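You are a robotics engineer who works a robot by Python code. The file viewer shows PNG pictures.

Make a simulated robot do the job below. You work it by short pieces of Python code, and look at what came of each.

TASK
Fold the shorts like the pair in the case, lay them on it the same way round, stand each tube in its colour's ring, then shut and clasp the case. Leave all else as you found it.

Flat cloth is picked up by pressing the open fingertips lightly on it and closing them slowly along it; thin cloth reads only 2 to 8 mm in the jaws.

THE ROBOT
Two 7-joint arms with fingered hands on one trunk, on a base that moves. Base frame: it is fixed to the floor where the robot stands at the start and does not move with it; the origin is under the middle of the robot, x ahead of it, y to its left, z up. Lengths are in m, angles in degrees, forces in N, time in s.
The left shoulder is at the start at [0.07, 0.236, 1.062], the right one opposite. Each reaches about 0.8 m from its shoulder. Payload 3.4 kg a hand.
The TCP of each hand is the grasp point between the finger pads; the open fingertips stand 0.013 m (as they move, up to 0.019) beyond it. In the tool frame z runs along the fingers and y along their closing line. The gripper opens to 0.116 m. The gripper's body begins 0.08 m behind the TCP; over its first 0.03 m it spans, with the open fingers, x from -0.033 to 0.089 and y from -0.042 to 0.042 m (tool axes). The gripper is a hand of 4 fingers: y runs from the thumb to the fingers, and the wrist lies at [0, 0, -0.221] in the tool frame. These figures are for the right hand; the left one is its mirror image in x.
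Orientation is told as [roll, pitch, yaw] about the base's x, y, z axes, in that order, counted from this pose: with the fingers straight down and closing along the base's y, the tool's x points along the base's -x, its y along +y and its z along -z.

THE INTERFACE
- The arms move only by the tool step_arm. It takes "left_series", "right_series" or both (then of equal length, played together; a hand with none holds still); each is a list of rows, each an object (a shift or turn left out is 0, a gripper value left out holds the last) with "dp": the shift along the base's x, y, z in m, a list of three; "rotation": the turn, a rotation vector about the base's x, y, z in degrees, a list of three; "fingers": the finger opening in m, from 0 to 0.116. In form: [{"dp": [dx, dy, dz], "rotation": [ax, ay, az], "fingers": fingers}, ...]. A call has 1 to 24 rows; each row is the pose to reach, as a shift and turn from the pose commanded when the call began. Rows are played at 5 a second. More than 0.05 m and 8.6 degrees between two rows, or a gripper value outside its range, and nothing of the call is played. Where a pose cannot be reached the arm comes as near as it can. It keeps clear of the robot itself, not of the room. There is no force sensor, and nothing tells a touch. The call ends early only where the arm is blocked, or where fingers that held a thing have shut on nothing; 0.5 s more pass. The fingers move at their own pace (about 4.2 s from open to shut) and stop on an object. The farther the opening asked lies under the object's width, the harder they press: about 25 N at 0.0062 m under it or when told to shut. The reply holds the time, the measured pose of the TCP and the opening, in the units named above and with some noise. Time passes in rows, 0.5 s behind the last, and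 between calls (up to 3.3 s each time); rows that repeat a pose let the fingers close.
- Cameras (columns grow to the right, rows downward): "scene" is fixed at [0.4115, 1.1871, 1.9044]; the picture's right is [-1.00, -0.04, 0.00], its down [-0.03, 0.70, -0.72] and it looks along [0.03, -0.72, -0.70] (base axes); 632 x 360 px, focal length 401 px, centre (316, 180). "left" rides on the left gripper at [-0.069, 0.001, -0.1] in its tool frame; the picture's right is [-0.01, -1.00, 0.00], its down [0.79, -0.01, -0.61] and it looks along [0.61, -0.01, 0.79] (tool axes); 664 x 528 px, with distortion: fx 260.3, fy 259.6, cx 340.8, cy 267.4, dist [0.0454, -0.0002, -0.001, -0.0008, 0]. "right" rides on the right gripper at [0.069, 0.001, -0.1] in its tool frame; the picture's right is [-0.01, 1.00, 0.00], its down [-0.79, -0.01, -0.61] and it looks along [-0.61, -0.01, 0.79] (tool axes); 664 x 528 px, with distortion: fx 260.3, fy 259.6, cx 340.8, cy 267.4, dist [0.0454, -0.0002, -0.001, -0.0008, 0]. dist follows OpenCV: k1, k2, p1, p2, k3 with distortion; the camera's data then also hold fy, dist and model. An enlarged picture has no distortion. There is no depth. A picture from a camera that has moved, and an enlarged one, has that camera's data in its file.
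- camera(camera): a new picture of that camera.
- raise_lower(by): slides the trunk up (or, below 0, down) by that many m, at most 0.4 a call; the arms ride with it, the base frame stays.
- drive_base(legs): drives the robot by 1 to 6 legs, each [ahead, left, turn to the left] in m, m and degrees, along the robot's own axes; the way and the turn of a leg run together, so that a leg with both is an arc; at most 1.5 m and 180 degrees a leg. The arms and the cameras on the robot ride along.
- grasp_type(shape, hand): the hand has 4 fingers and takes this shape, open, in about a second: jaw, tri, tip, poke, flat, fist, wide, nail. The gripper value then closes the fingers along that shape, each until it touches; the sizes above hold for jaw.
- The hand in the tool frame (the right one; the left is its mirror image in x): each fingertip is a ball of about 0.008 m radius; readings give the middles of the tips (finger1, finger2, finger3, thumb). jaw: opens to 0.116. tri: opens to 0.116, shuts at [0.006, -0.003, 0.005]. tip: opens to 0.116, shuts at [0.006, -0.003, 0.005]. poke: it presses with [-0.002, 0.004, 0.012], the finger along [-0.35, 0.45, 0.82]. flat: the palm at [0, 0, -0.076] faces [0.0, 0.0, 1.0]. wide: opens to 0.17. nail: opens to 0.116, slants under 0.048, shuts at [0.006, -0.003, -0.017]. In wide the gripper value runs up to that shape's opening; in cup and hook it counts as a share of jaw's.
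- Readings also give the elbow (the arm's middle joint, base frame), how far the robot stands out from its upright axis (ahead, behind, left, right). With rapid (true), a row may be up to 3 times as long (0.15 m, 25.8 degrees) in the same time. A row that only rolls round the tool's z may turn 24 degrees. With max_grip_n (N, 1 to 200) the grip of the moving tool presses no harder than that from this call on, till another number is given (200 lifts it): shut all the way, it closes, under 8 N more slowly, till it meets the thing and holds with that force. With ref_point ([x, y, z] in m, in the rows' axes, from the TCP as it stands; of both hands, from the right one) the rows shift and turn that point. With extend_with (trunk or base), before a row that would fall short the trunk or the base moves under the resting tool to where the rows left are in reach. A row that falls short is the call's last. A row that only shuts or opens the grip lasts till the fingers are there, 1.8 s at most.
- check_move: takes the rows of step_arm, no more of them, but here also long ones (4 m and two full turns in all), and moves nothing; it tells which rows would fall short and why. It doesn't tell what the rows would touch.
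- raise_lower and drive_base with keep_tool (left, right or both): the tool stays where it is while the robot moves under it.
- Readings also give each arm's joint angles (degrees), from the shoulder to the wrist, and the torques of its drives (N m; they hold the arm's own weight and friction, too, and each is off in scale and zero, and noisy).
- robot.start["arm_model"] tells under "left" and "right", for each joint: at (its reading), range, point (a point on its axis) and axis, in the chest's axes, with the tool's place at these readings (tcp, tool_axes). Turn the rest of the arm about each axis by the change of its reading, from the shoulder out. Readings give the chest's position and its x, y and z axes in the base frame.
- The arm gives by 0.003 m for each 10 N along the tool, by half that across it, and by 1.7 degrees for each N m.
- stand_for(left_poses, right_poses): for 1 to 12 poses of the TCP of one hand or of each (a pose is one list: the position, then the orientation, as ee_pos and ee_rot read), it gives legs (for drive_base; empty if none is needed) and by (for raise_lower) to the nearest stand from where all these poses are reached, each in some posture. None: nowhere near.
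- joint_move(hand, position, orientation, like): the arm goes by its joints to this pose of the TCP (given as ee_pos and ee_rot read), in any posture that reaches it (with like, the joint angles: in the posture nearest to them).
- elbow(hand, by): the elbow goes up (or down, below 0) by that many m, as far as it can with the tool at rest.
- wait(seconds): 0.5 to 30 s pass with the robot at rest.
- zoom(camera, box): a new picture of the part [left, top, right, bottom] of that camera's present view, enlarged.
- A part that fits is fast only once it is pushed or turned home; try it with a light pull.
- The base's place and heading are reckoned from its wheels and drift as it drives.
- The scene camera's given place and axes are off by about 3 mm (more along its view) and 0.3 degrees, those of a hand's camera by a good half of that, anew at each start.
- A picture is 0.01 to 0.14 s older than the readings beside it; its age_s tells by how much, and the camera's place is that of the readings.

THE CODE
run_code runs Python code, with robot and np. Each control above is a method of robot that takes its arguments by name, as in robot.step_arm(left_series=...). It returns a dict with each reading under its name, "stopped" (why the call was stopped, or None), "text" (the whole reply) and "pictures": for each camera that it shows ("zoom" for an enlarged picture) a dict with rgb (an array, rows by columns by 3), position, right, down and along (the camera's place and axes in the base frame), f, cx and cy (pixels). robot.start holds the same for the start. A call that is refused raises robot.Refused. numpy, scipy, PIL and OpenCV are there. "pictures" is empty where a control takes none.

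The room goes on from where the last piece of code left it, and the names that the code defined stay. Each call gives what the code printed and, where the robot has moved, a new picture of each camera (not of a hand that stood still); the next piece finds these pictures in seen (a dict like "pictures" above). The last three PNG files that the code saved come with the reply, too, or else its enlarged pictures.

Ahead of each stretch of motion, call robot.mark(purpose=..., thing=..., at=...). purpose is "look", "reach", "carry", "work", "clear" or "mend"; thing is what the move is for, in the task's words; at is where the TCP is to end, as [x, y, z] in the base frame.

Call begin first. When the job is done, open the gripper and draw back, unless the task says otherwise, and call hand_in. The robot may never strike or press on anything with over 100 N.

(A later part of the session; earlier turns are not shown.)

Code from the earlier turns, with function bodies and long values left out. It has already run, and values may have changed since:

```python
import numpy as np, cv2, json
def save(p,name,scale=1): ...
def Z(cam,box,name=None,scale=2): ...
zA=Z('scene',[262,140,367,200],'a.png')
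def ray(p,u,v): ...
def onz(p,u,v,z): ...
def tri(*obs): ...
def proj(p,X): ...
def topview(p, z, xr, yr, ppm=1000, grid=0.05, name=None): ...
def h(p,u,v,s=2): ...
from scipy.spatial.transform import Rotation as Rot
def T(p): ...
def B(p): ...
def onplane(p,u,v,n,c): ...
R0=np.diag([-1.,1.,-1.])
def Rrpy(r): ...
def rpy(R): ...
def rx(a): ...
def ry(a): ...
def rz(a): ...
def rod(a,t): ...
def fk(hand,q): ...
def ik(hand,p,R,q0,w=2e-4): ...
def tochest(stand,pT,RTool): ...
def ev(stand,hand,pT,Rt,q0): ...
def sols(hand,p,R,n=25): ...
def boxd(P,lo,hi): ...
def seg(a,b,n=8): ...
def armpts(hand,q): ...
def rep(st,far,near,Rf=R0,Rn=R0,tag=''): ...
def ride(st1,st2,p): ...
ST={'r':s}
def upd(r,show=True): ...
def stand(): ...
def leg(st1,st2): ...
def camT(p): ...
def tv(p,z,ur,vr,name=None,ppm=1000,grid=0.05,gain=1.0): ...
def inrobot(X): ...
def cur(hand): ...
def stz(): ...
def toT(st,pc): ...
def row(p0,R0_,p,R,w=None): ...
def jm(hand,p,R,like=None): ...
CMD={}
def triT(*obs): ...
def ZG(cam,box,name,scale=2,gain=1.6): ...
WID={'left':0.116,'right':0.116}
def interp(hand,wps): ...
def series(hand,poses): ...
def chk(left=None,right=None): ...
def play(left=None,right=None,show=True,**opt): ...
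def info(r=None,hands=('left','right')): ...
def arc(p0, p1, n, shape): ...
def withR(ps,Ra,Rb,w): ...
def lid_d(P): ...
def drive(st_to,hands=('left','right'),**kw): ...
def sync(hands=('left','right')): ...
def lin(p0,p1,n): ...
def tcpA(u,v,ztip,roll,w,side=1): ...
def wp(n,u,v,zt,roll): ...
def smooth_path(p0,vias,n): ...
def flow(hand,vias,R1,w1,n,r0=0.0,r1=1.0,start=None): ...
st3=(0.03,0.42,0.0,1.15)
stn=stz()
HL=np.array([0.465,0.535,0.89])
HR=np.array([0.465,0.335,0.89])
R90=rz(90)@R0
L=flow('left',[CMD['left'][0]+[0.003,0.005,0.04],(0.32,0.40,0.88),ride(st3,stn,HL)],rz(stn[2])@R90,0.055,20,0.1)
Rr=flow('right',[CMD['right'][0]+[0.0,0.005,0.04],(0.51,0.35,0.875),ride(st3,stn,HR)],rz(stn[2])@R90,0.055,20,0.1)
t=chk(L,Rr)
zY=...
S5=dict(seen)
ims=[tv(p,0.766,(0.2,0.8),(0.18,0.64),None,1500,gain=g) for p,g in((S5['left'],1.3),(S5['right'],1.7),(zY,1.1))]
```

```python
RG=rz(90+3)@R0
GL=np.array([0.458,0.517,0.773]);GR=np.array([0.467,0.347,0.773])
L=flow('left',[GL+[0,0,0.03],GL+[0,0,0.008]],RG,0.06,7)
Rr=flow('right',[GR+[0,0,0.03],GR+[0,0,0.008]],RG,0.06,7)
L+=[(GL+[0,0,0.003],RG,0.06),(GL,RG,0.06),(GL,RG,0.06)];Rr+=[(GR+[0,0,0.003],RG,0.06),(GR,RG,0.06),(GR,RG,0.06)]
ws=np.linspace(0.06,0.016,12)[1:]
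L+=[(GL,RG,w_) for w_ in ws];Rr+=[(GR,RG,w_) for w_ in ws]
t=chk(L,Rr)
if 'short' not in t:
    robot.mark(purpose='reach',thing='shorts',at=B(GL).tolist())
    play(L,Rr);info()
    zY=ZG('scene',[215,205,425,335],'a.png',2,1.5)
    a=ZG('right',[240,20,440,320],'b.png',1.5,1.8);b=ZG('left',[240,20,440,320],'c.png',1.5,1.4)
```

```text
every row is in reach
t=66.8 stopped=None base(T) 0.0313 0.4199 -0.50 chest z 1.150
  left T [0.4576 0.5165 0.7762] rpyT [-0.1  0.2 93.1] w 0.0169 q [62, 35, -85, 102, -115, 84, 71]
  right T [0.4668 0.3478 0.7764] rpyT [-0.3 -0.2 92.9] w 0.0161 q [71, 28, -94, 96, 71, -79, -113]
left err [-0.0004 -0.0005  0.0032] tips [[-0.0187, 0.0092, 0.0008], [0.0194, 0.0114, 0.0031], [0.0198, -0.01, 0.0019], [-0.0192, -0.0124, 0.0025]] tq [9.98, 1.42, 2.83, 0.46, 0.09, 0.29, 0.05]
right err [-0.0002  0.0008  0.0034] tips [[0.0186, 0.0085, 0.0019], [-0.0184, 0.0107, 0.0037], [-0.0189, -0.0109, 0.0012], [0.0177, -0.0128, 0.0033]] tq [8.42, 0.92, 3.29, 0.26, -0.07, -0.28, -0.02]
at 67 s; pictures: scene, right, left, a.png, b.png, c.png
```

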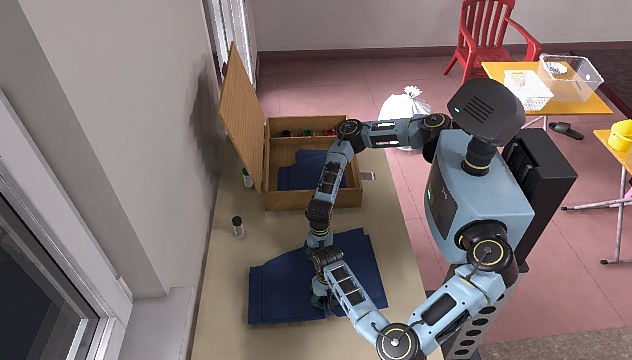

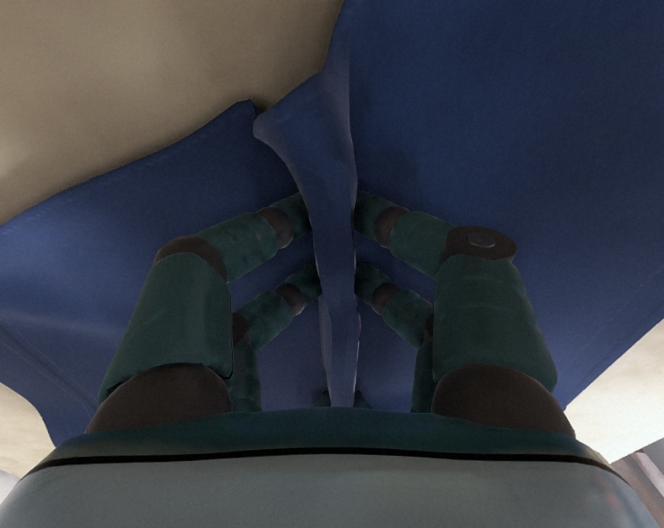

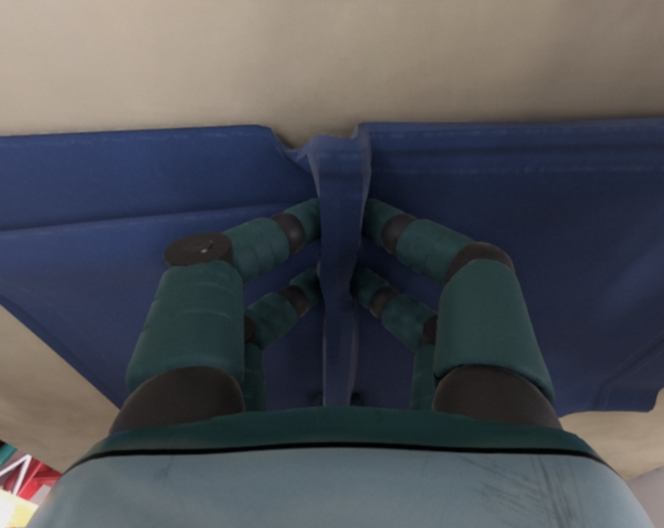

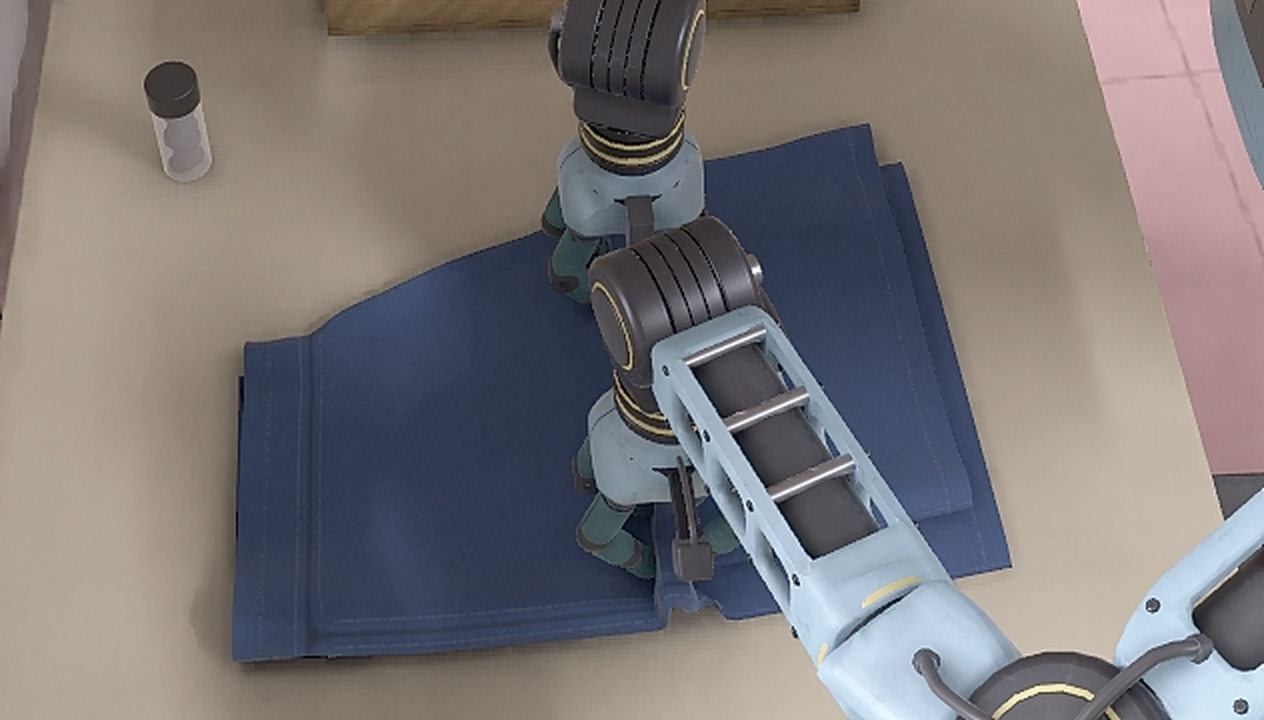

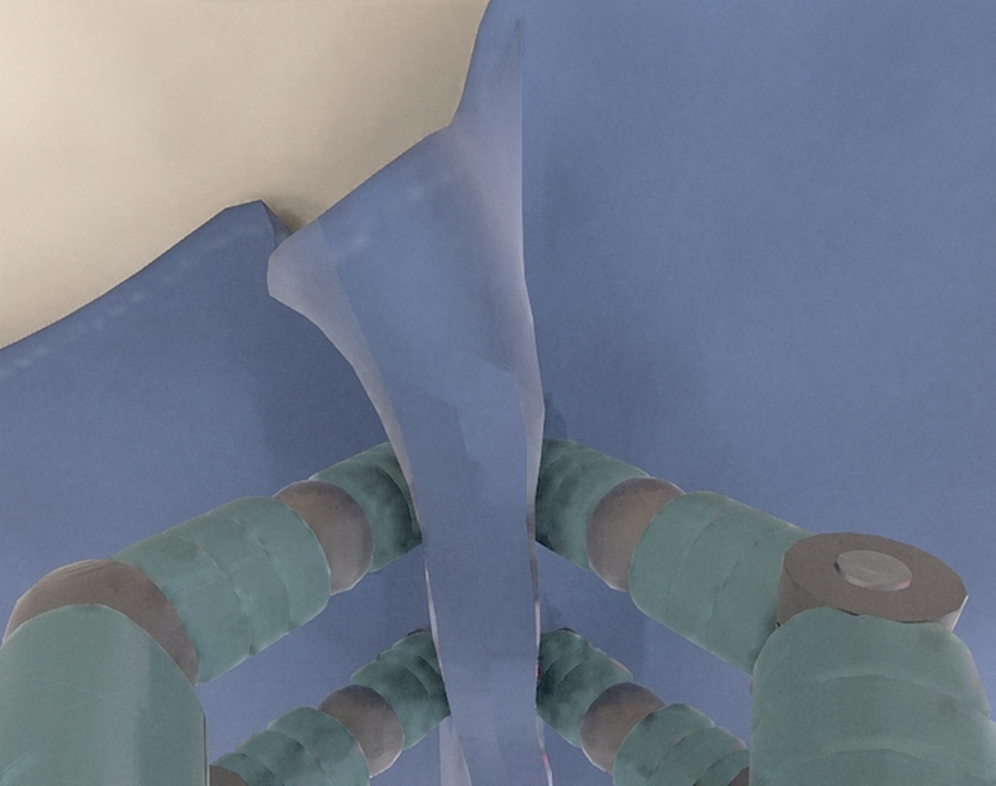

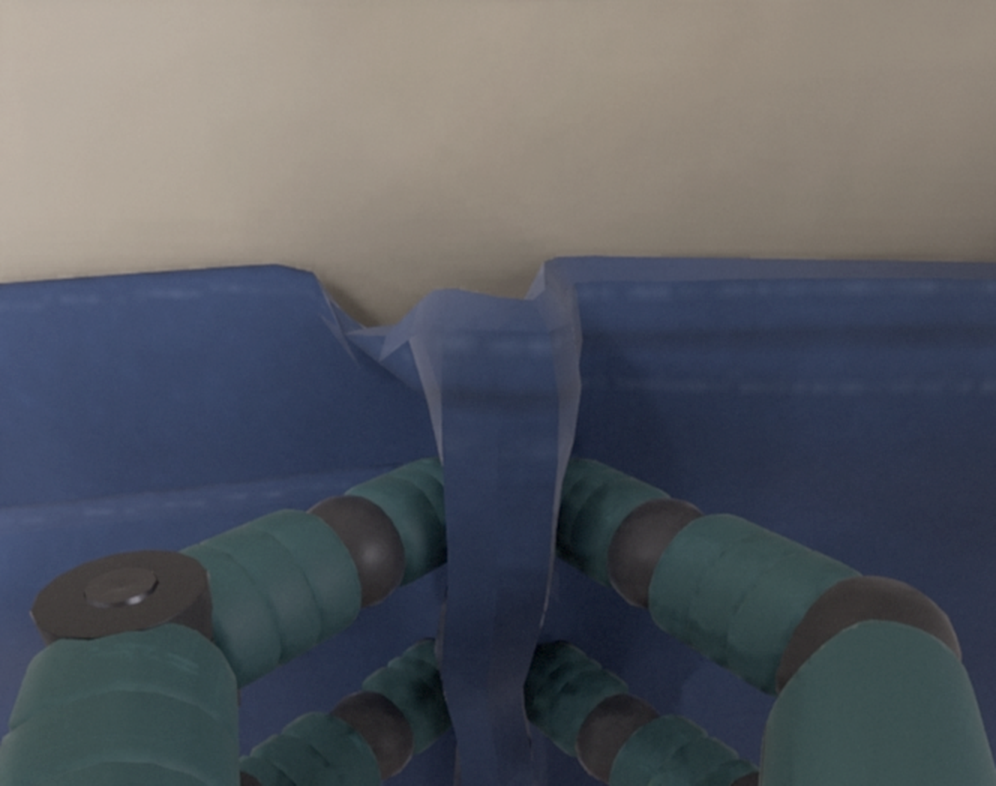

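```python
D=np.array([0.085,0,0.185])
L=[(GL,RG,0.0)]*2+flow('left',[GL+[0.005,0,0.06],GL+D],RG,0.0,13,start=(GL,RG,0.0))
Rr=[(GR,RG,0.0)]*2+flow('right',[GR+[0.005,0,0.06],GR+D],RG,0.0,13,start=(GR,RG,0.0))
t=chk(L,Rr)
if 'short' not in t:
    robot.mark(purpose='work',thing='shorts',at=B(GL+D+[0,0,0.2]).tolist())
    play(L,Rr);info()
    zY=ZG('scene',[215,185,425,335],'a.png',2,1.5)
```

```text
every row is in reach
t=70.8 stopped=None base(T) 0.0313 0.4199 -0.50 chest z 1.149
  left T [0.5433 0.5171 0.9579] rpyT [ 0.1  0.2 93.1] w 0.0137 q [81, 28, -73, 87, -98, 102, 61]
  right T [0.5521 0.3478 0.9578] rpyT [ 0.   0.  92.9] w 0.0139 q [89, 21, -83, 80, 88, -96, -125]
left err [ 0.0003  0.0001 -0.0001] tips [[-0.0183, 0.0065, 0.0019], [0.0187, 0.0103, 0.0026], [0.0189, -0.0086, 0.0018], [-0.0185, -0.0114, 0.0029]] tq [17.0, 0.82, 6.35, 0.16, -0.31, 0.57, 0.05]
right err [ 0.0001  0.0008 -0.0002] tips [[0.0185, 0.0077, 0.0021], [-0.0194, 0.0104, 0.0038], [-0.0189, -0.0104, 0.0018], [0.0177, -0.0111, 0.0034]] tq [14.5, 0.94, 6.0, -0.55, -0.39, -0.44, -0.02]
at 71 s; pictures: scene, right, left, a.png
```

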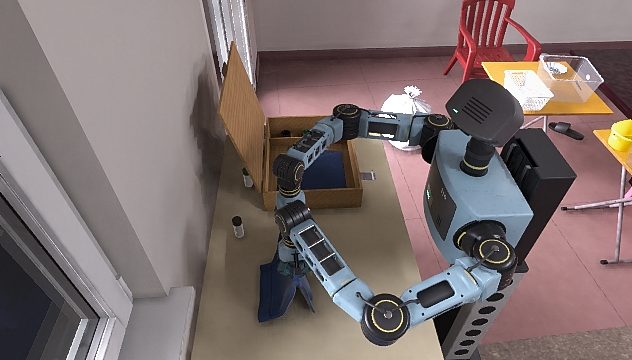

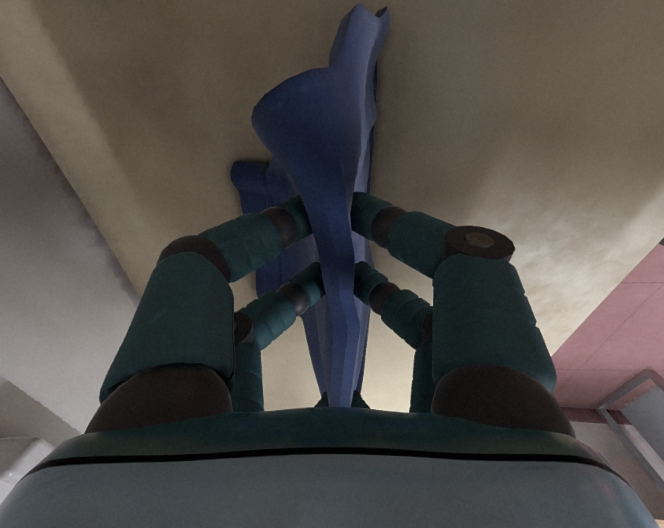

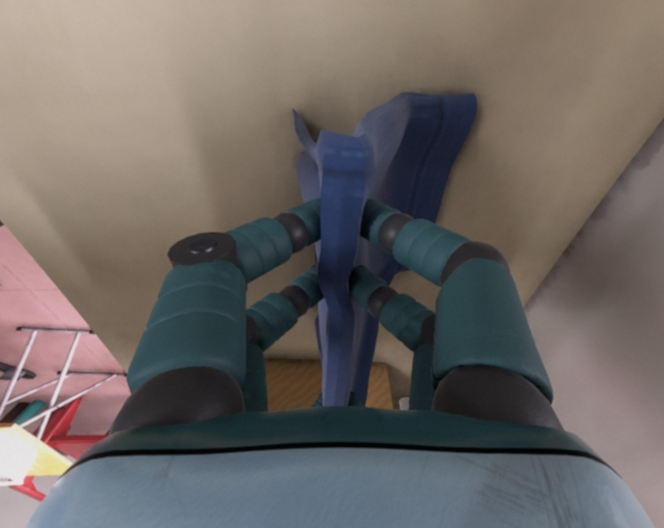

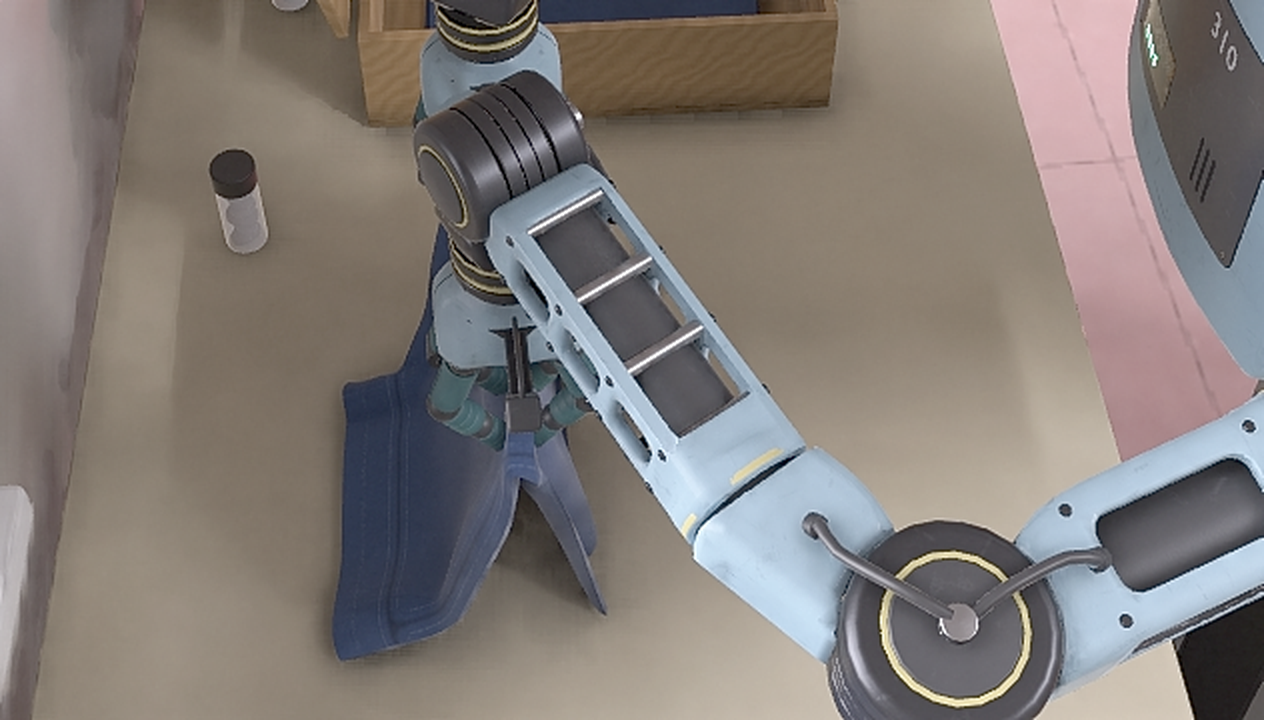

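```python
robot.mark(purpose='carry',thing='shorts',at=B((0.575,0.08,1.16)).tolist())
r=upd(robot.raise_lower(by=0.205));sync()
zY=ZG('scene',[215,120,425,335],'a.png',2,1.5)
```

```text
t=73.9 stopped=None base(T) 0.0313 0.4199 -0.50 chest z 1.355
  left T [0.5433 0.5172 1.1617] rpyT [ 0.1  0.2 93.1] w 0.0137 q [82, 28, -74, 88, -98, 102, 62]
  right T [0.5526 0.3479 1.1619] rpyT [-0.1 -0.  92.9] w 0.0139 q [89, 21, -83, 80, 88, -96, -125]
at 74 s; pictures: scene, right, left, a.png
```

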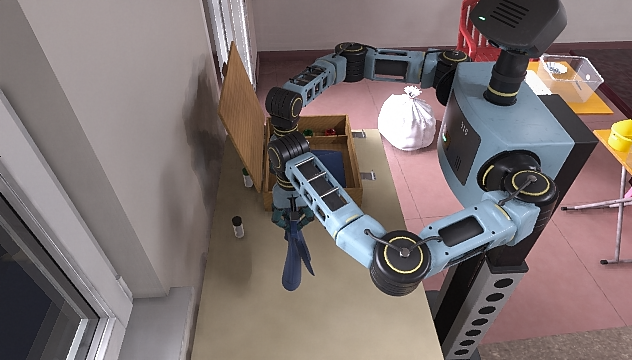

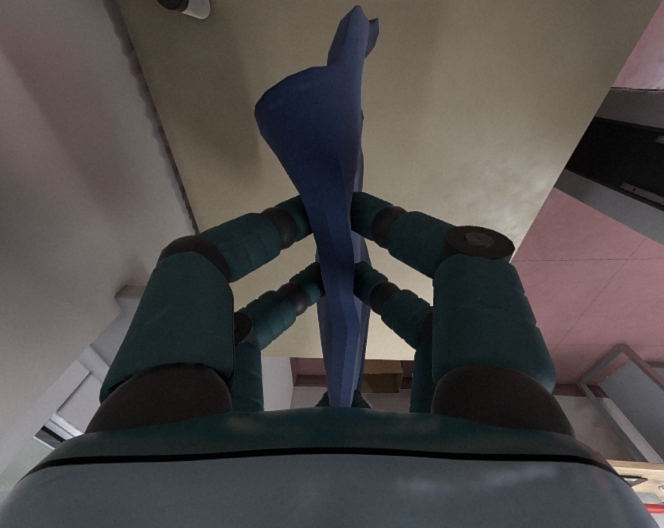

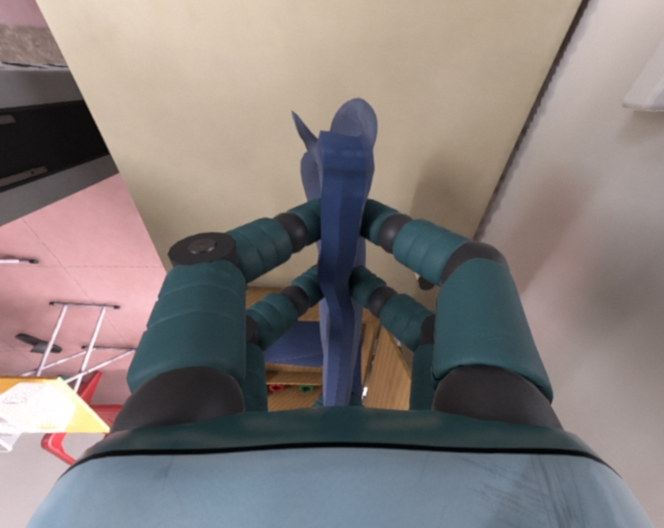

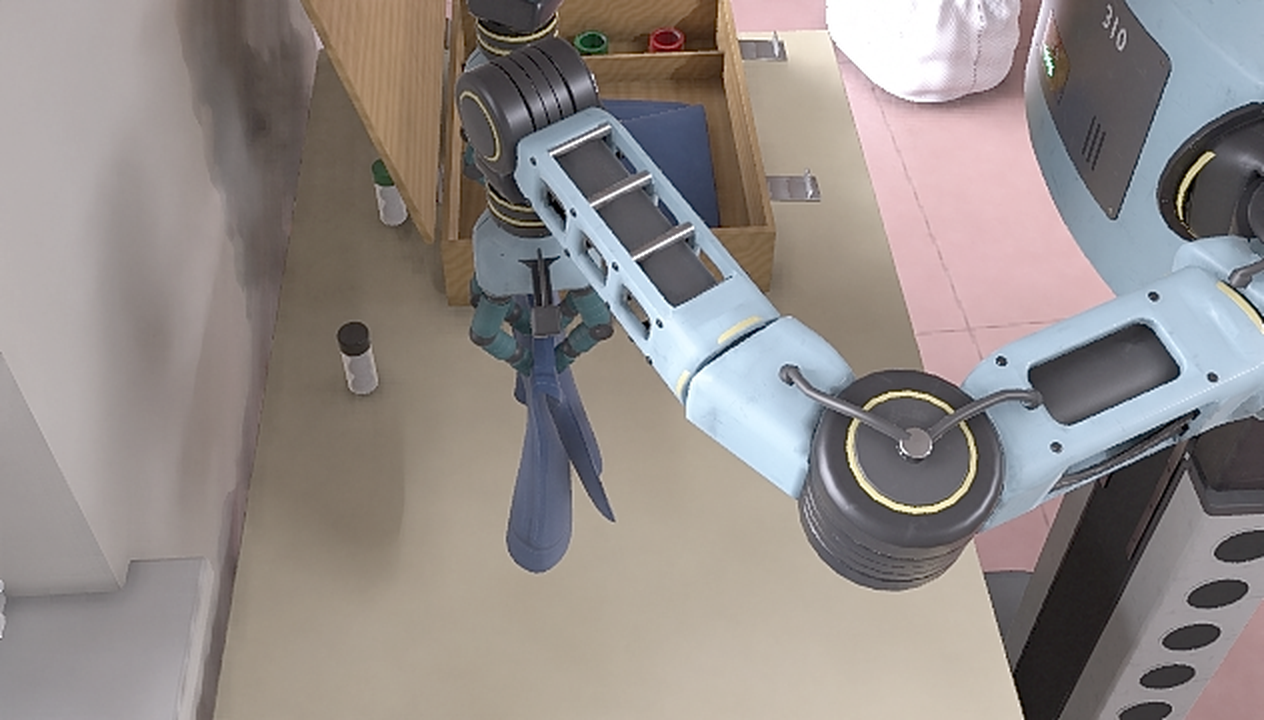

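```python
wb=triT((seen['left'],356,98),h(zY,538,570));print('waist bottom',wb,'hem inner',triT((seen['left'],293,110),h(zY,615,521)))
if wb[0][2]>0.875:
    drive((0.062,-0.02,-0.3));sync()
    zY=ZG('scene',[215,80,400,235],'a.png',2,1.5)
```

```text
waist bottom (array([0.5587, 0.5562, 0.9143]), [0.001, 0.001]) hem inner (array([0.4954, 0.5471, 0.9672]), [0.0, 0.0])
t=79.9 stopped=None base(T) 0.0621 -0.0277 -0.50 chest z 1.355
  left T [0.5734 0.0694 1.1624] rpyT [ 0.1  0.  93.3] w 0.0137 q [82, 28, -74, 88, -98, 102, 61]
  right T [ 0.5832 -0.0998  1.1624] rpyT [-0.1 -0.1 93.1] w 0.0139 q [89, 21, -83, 80, 88, -96, -125]
at 80 s; pictures: scene, right, left, a.png
```

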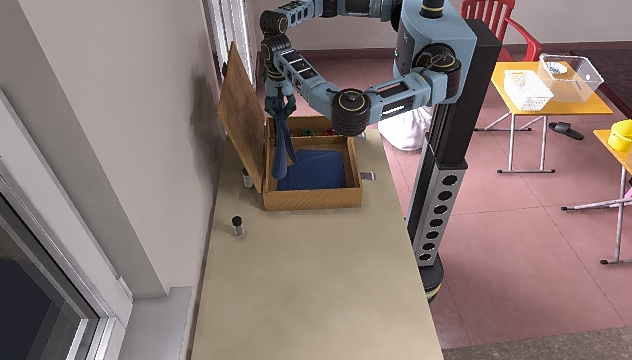

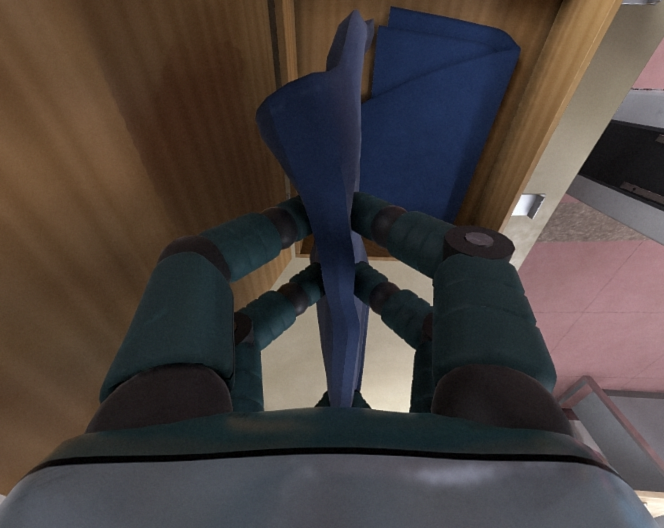

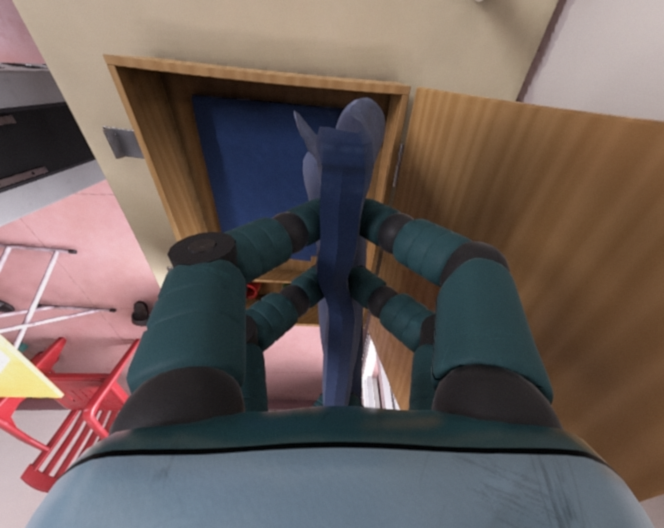

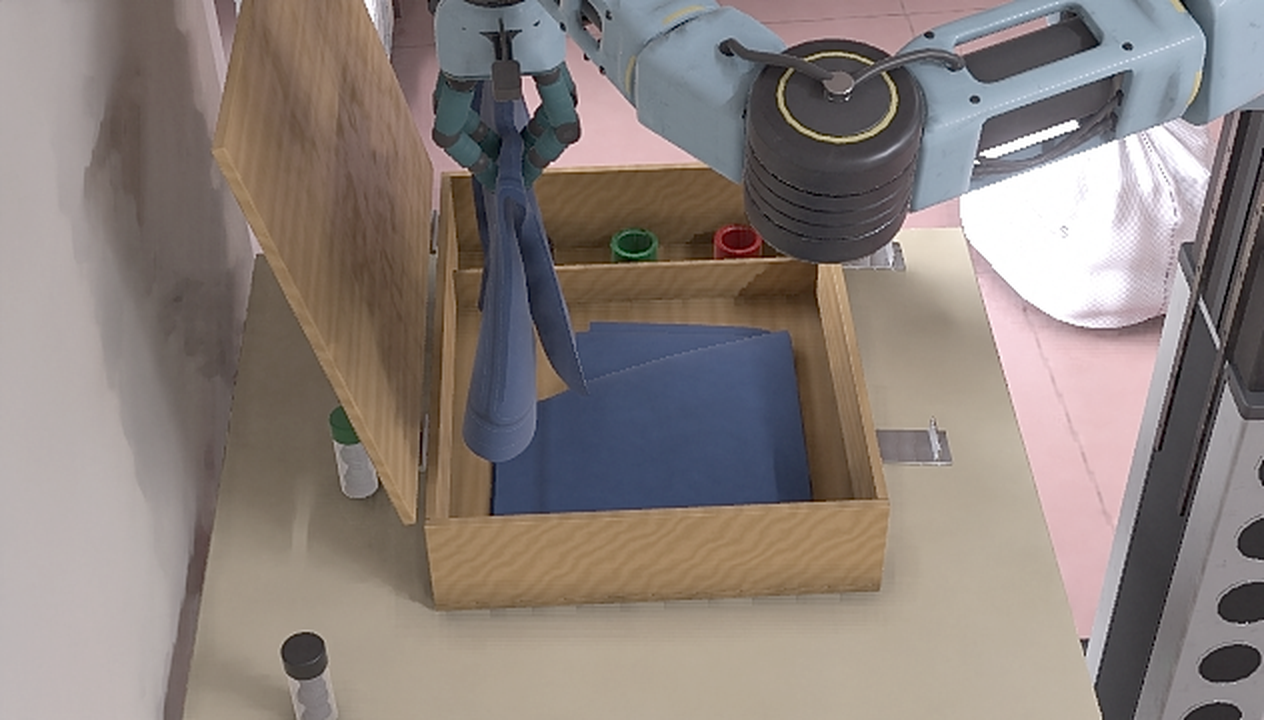

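```python
S6=dict(seen)
zl=ZG('left',[90,30,430,200],'a.png',2,1.5)
print('FL',T(onz(S6['left'],104,55,0.861)),'BL',T(onz(S6['left'],410,86,0.861)))
print('model fold-left',T(onz(S6['left'],194,96,0.782)),'model hem1',T(onz(S6['right'],391,8,0.772)),'fold right',T(onz(S6['right'],519,47,0.78)))
print('scene-frame: FL',T(onz(*h(zY,888,499),0.861)),'BL',T(onz(*h(zY,425,519),0.861)),'hem1',T([0.5406,-0.164,0.7713]))
print('waist bottom',triT((seen['left'],362,99),h(zY,498,461)))
print('model top z',triT(h(zY,588,322),(S6['right'],391,8)),triT(h(zY,786,332),(S6['right'],517,48)))
a=tv(S6['left'],0.782,(0.25,0.7),(-0.35,0.2),None,1500,gain=1.5);b=tv(S6['right'],0.782,(0.25,0.7),(-0.35,0.2),None,1500,gain=1.5)
save(np.hstack([a,b]),'b.png')
```

```text
FL [0.2966 0.1205 0.861 ] BL [0.6562 0.1217 0.861 ]
model fold-left [0.35   0.0818 0.782 ] model hem1 [ 0.5231 -0.2247  0.772 ] fold right [ 0.3426 -0.1917  0.78  ]
scene-frame: FL [0.2946 0.1202 0.861 ] BL [0.6581 0.1194 0.861 ] hem1 [ 0.5213 -0.2178  0.7713]
waist bottom (array([0.5964, 0.109 , 0.9102]), [0.0017, 0.0017])
model top z (array([ 0.5229, -0.2254,  0.7662]), [0.0005, 0.0005]) (array([ 0.3392, -0.1915,  0.7716]), [0.0012, 0.0012])
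at 81 s; pictures: a.png, b.png
```

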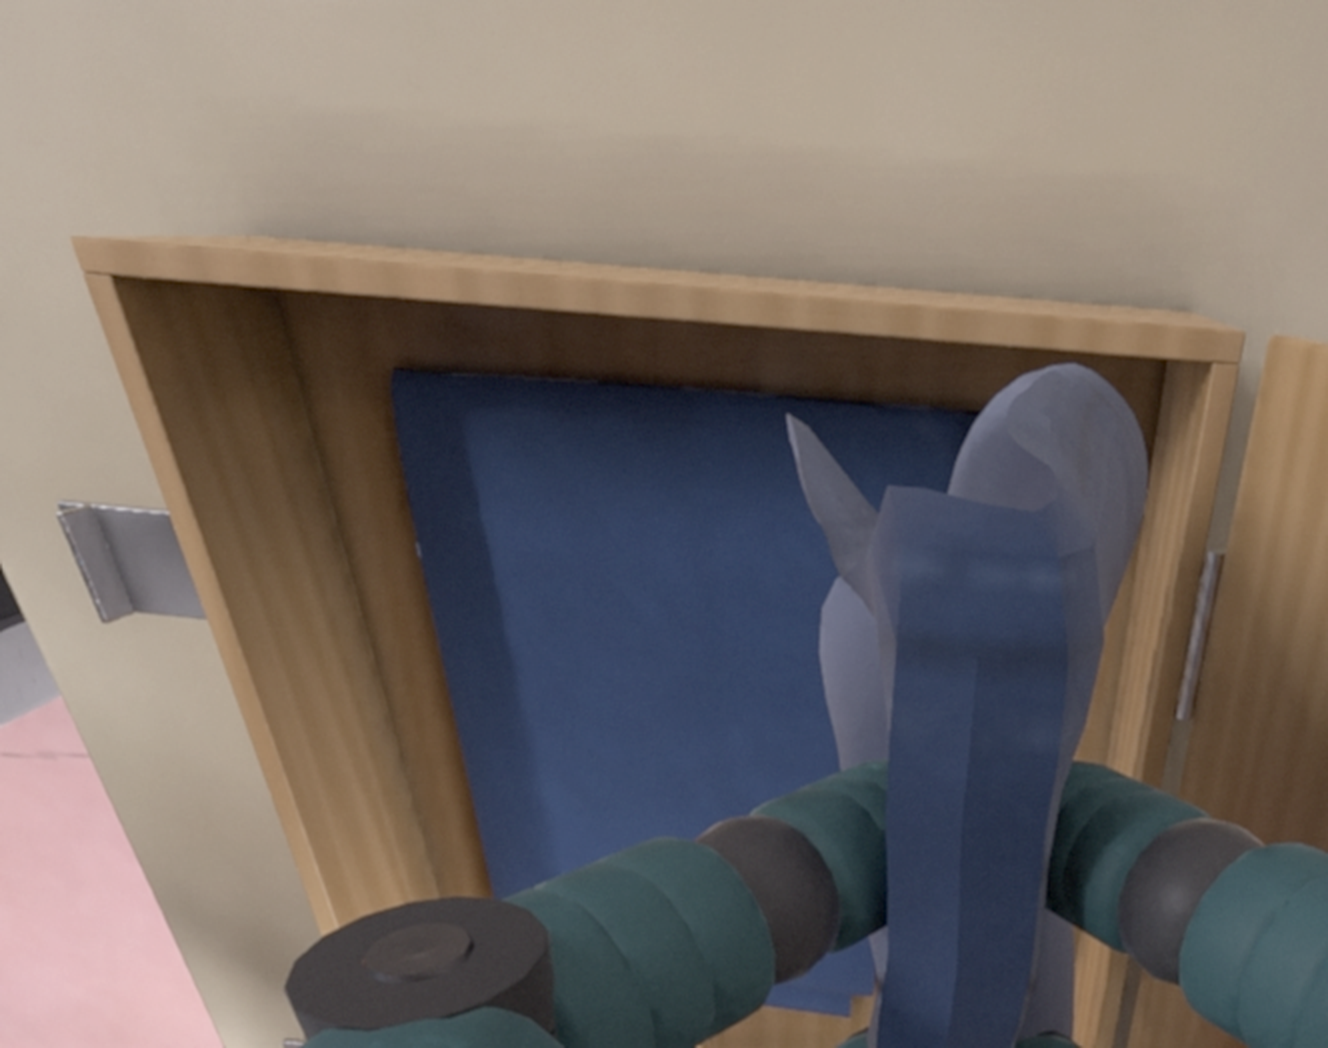

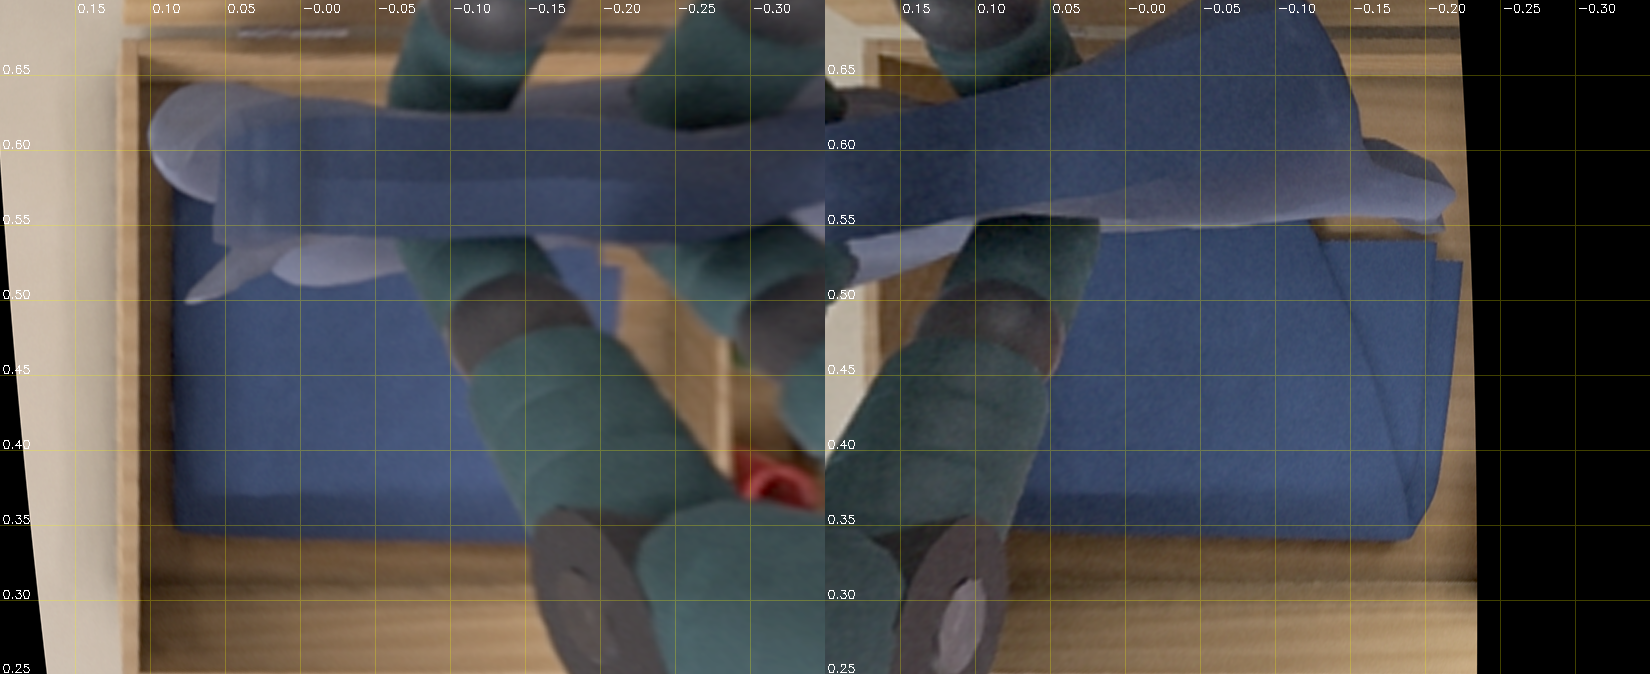

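```python
OFF=np.array([0.009,-0.1693,0.0])
def both(vias,n,R=None,w=None):
    L=flow('left',vias,R,w,n);Rr=flow('right',[np.array(v)+OFF for v in vias],R,w,n);return L,Rr
L,Rr=both([(0.590,0.044,1.125),(0.594,0.041,1.045),(0.572,0.041,1.008),(0.550,0.041,0.980)],16,RG)
t=chk(L,Rr)
chk([(np.array([0.55,0.041,0.98]),RG,0),(np.array([0.385,0.041,0.83]),RG,0)],[(np.array([0.55,0.041,0.98])+OFF,RG,0),(np.array([0.385,0.041,0.83])+OFF,RG,0)])
if 'short' not in t:
    robot.mark(purpose='carry',thing='shorts',at=B((0.39,0.041,0.84)).tolist())
    play(L,Rr);info()
    zY=ZG('scene',[245,115,375,215],'a.png',2,1.5)
```

```text
every row is in reach
every row is in reach
t=84.5 stopped=None base(T) 0.0622 -0.0273 -0.50 chest z 1.355
  left T [0.5495 0.0433 0.9801] rpyT [-0.   0.2 92.8] w 0.0137 q [66, 24, -85, 84, -111, 82, 63]
  right T [ 0.5587 -0.1255  0.9804] rpyT [-0.1  0.  93.1] w 0.0139 q [72, 26, -92, 82, 75, -78, -125]
left err [-0.0005  0.0023  0.0001] tips [[-0.0183, 0.0065, 0.0019], [0.0187, 0.0103, 0.0026], [0.0189, -0.0086, 0.0018], [-0.0185, -0.0114, 0.0029]] tq [14.95, 1.09, 5.66, 0.66, -0.13, 0.42, 0.06]
right err [-0.0003  0.0028  0.0004] tips [[0.0185, 0.0077, 0.0021], [-0.0194, 0.0104, 0.0038], [-0.0189, -0.0104, 0.0018], [0.0177, -0.0111, 0.0034]] tq [12.63, 1.35, 5.92, 0.38, -0.31, -0.28, 0.0]
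at 84 s; pictures: scene, right, left, a.png
```

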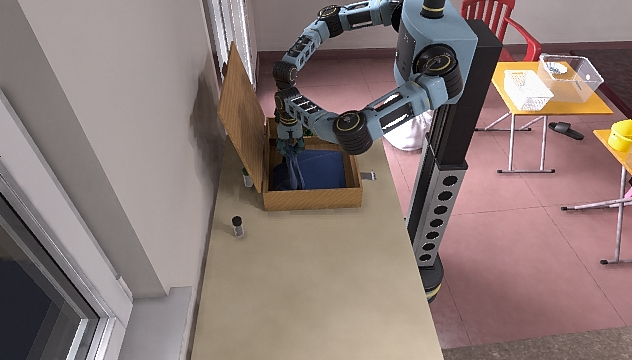

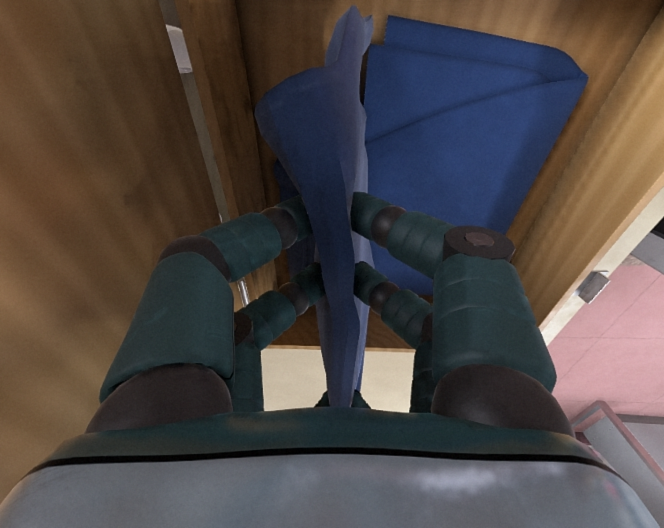

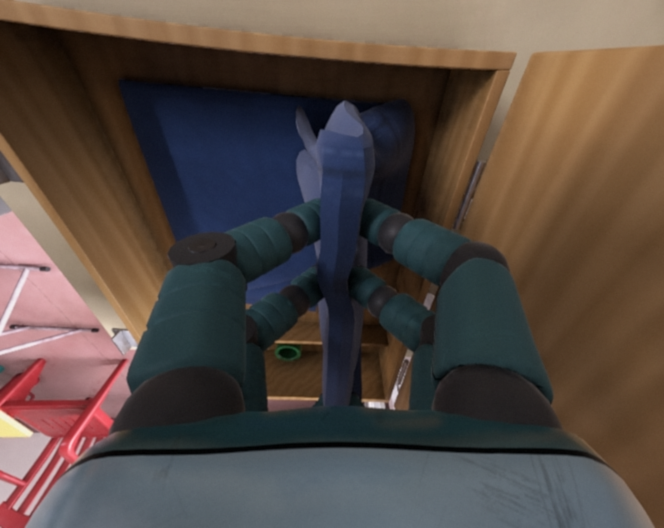

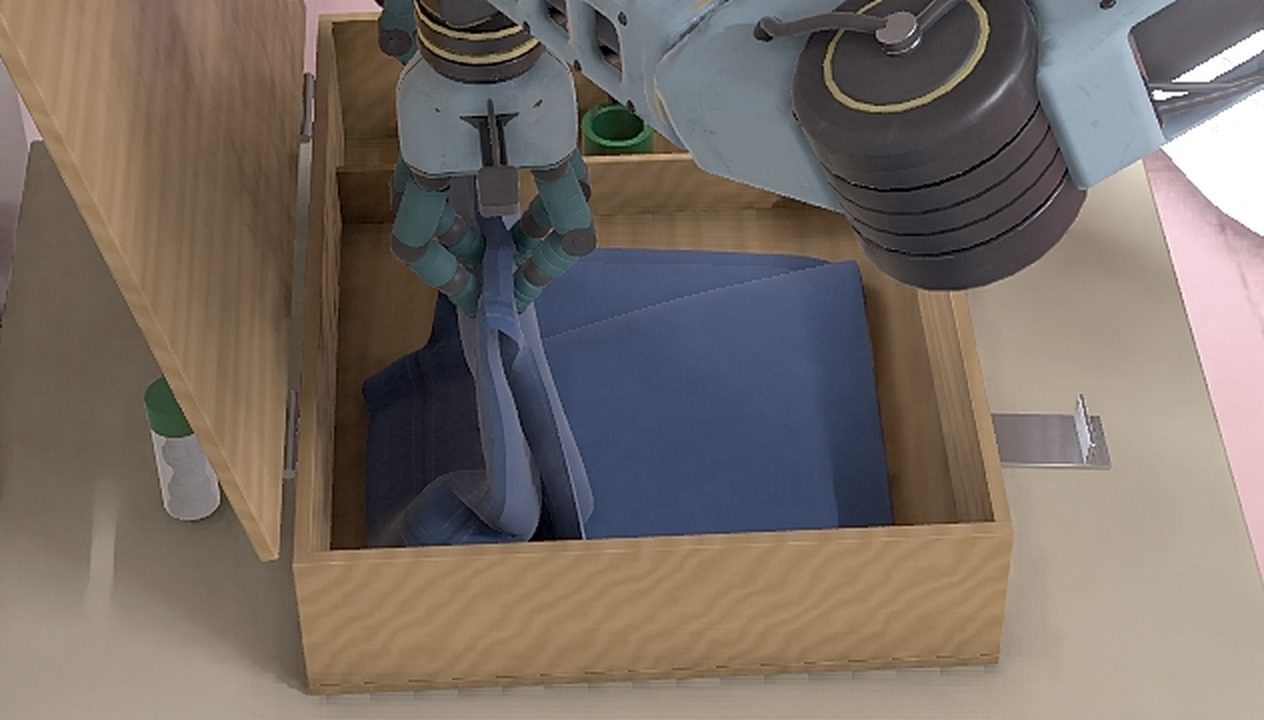

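```python
L,Rr=both([(0.535,0.039,0.964),(0.505,0.039,0.942),(0.465,0.039,0.908)],9,RG)
play(L,Rr);info()
zY=ZG('scene',[245,115,375,215],'a.png',2,1.5)
b=ZG('left',[200,30,520,260],'b.png',1.6,1.8);a=ZG('right',[180,0,500,260],'c.png',1.6,1.8)
```

```text
t=87.7 stopped=None base(T) 0.0622 -0.0273 -0.50 chest z 1.355
  left T [0.4642 0.0412 0.9084] rpyT [ 0.1  0.2 92.8] w 0.0137 q [57, 29, -91, 96, -121, 76, 75]
  right T [ 0.473  -0.1277  0.9087] rpyT [-0.1  0.  93.1] w 0.0139 q [64, 32, -99, 96, 64, -71, -113]
left err [-0.0008  0.0022  0.0004] tips [[-0.0183, 0.0065, 0.0019], [0.0187, 0.0103, 0.0026], [0.0189, -0.0086, 0.0018], [-0.0185, -0.0114, 0.0029]] tq [12.27, 1.63, 5.07, 1.49, -0.13, 0.59, 0.07]
right err [-0.001   0.0026  0.0007] tips [[0.0185, 0.0077, 0.0021], [-0.0194, 0.0104, 0.0038], [-0.0189, -0.0104, 0.0018], [0.0177, -0.0111, 0.0034]] tq [10.31, 1.51, 5.31, 1.11, -0.13, -0.31, -0.03]
at 88 s; pictures: scene, right, left, a.png, b.png, c.png
```

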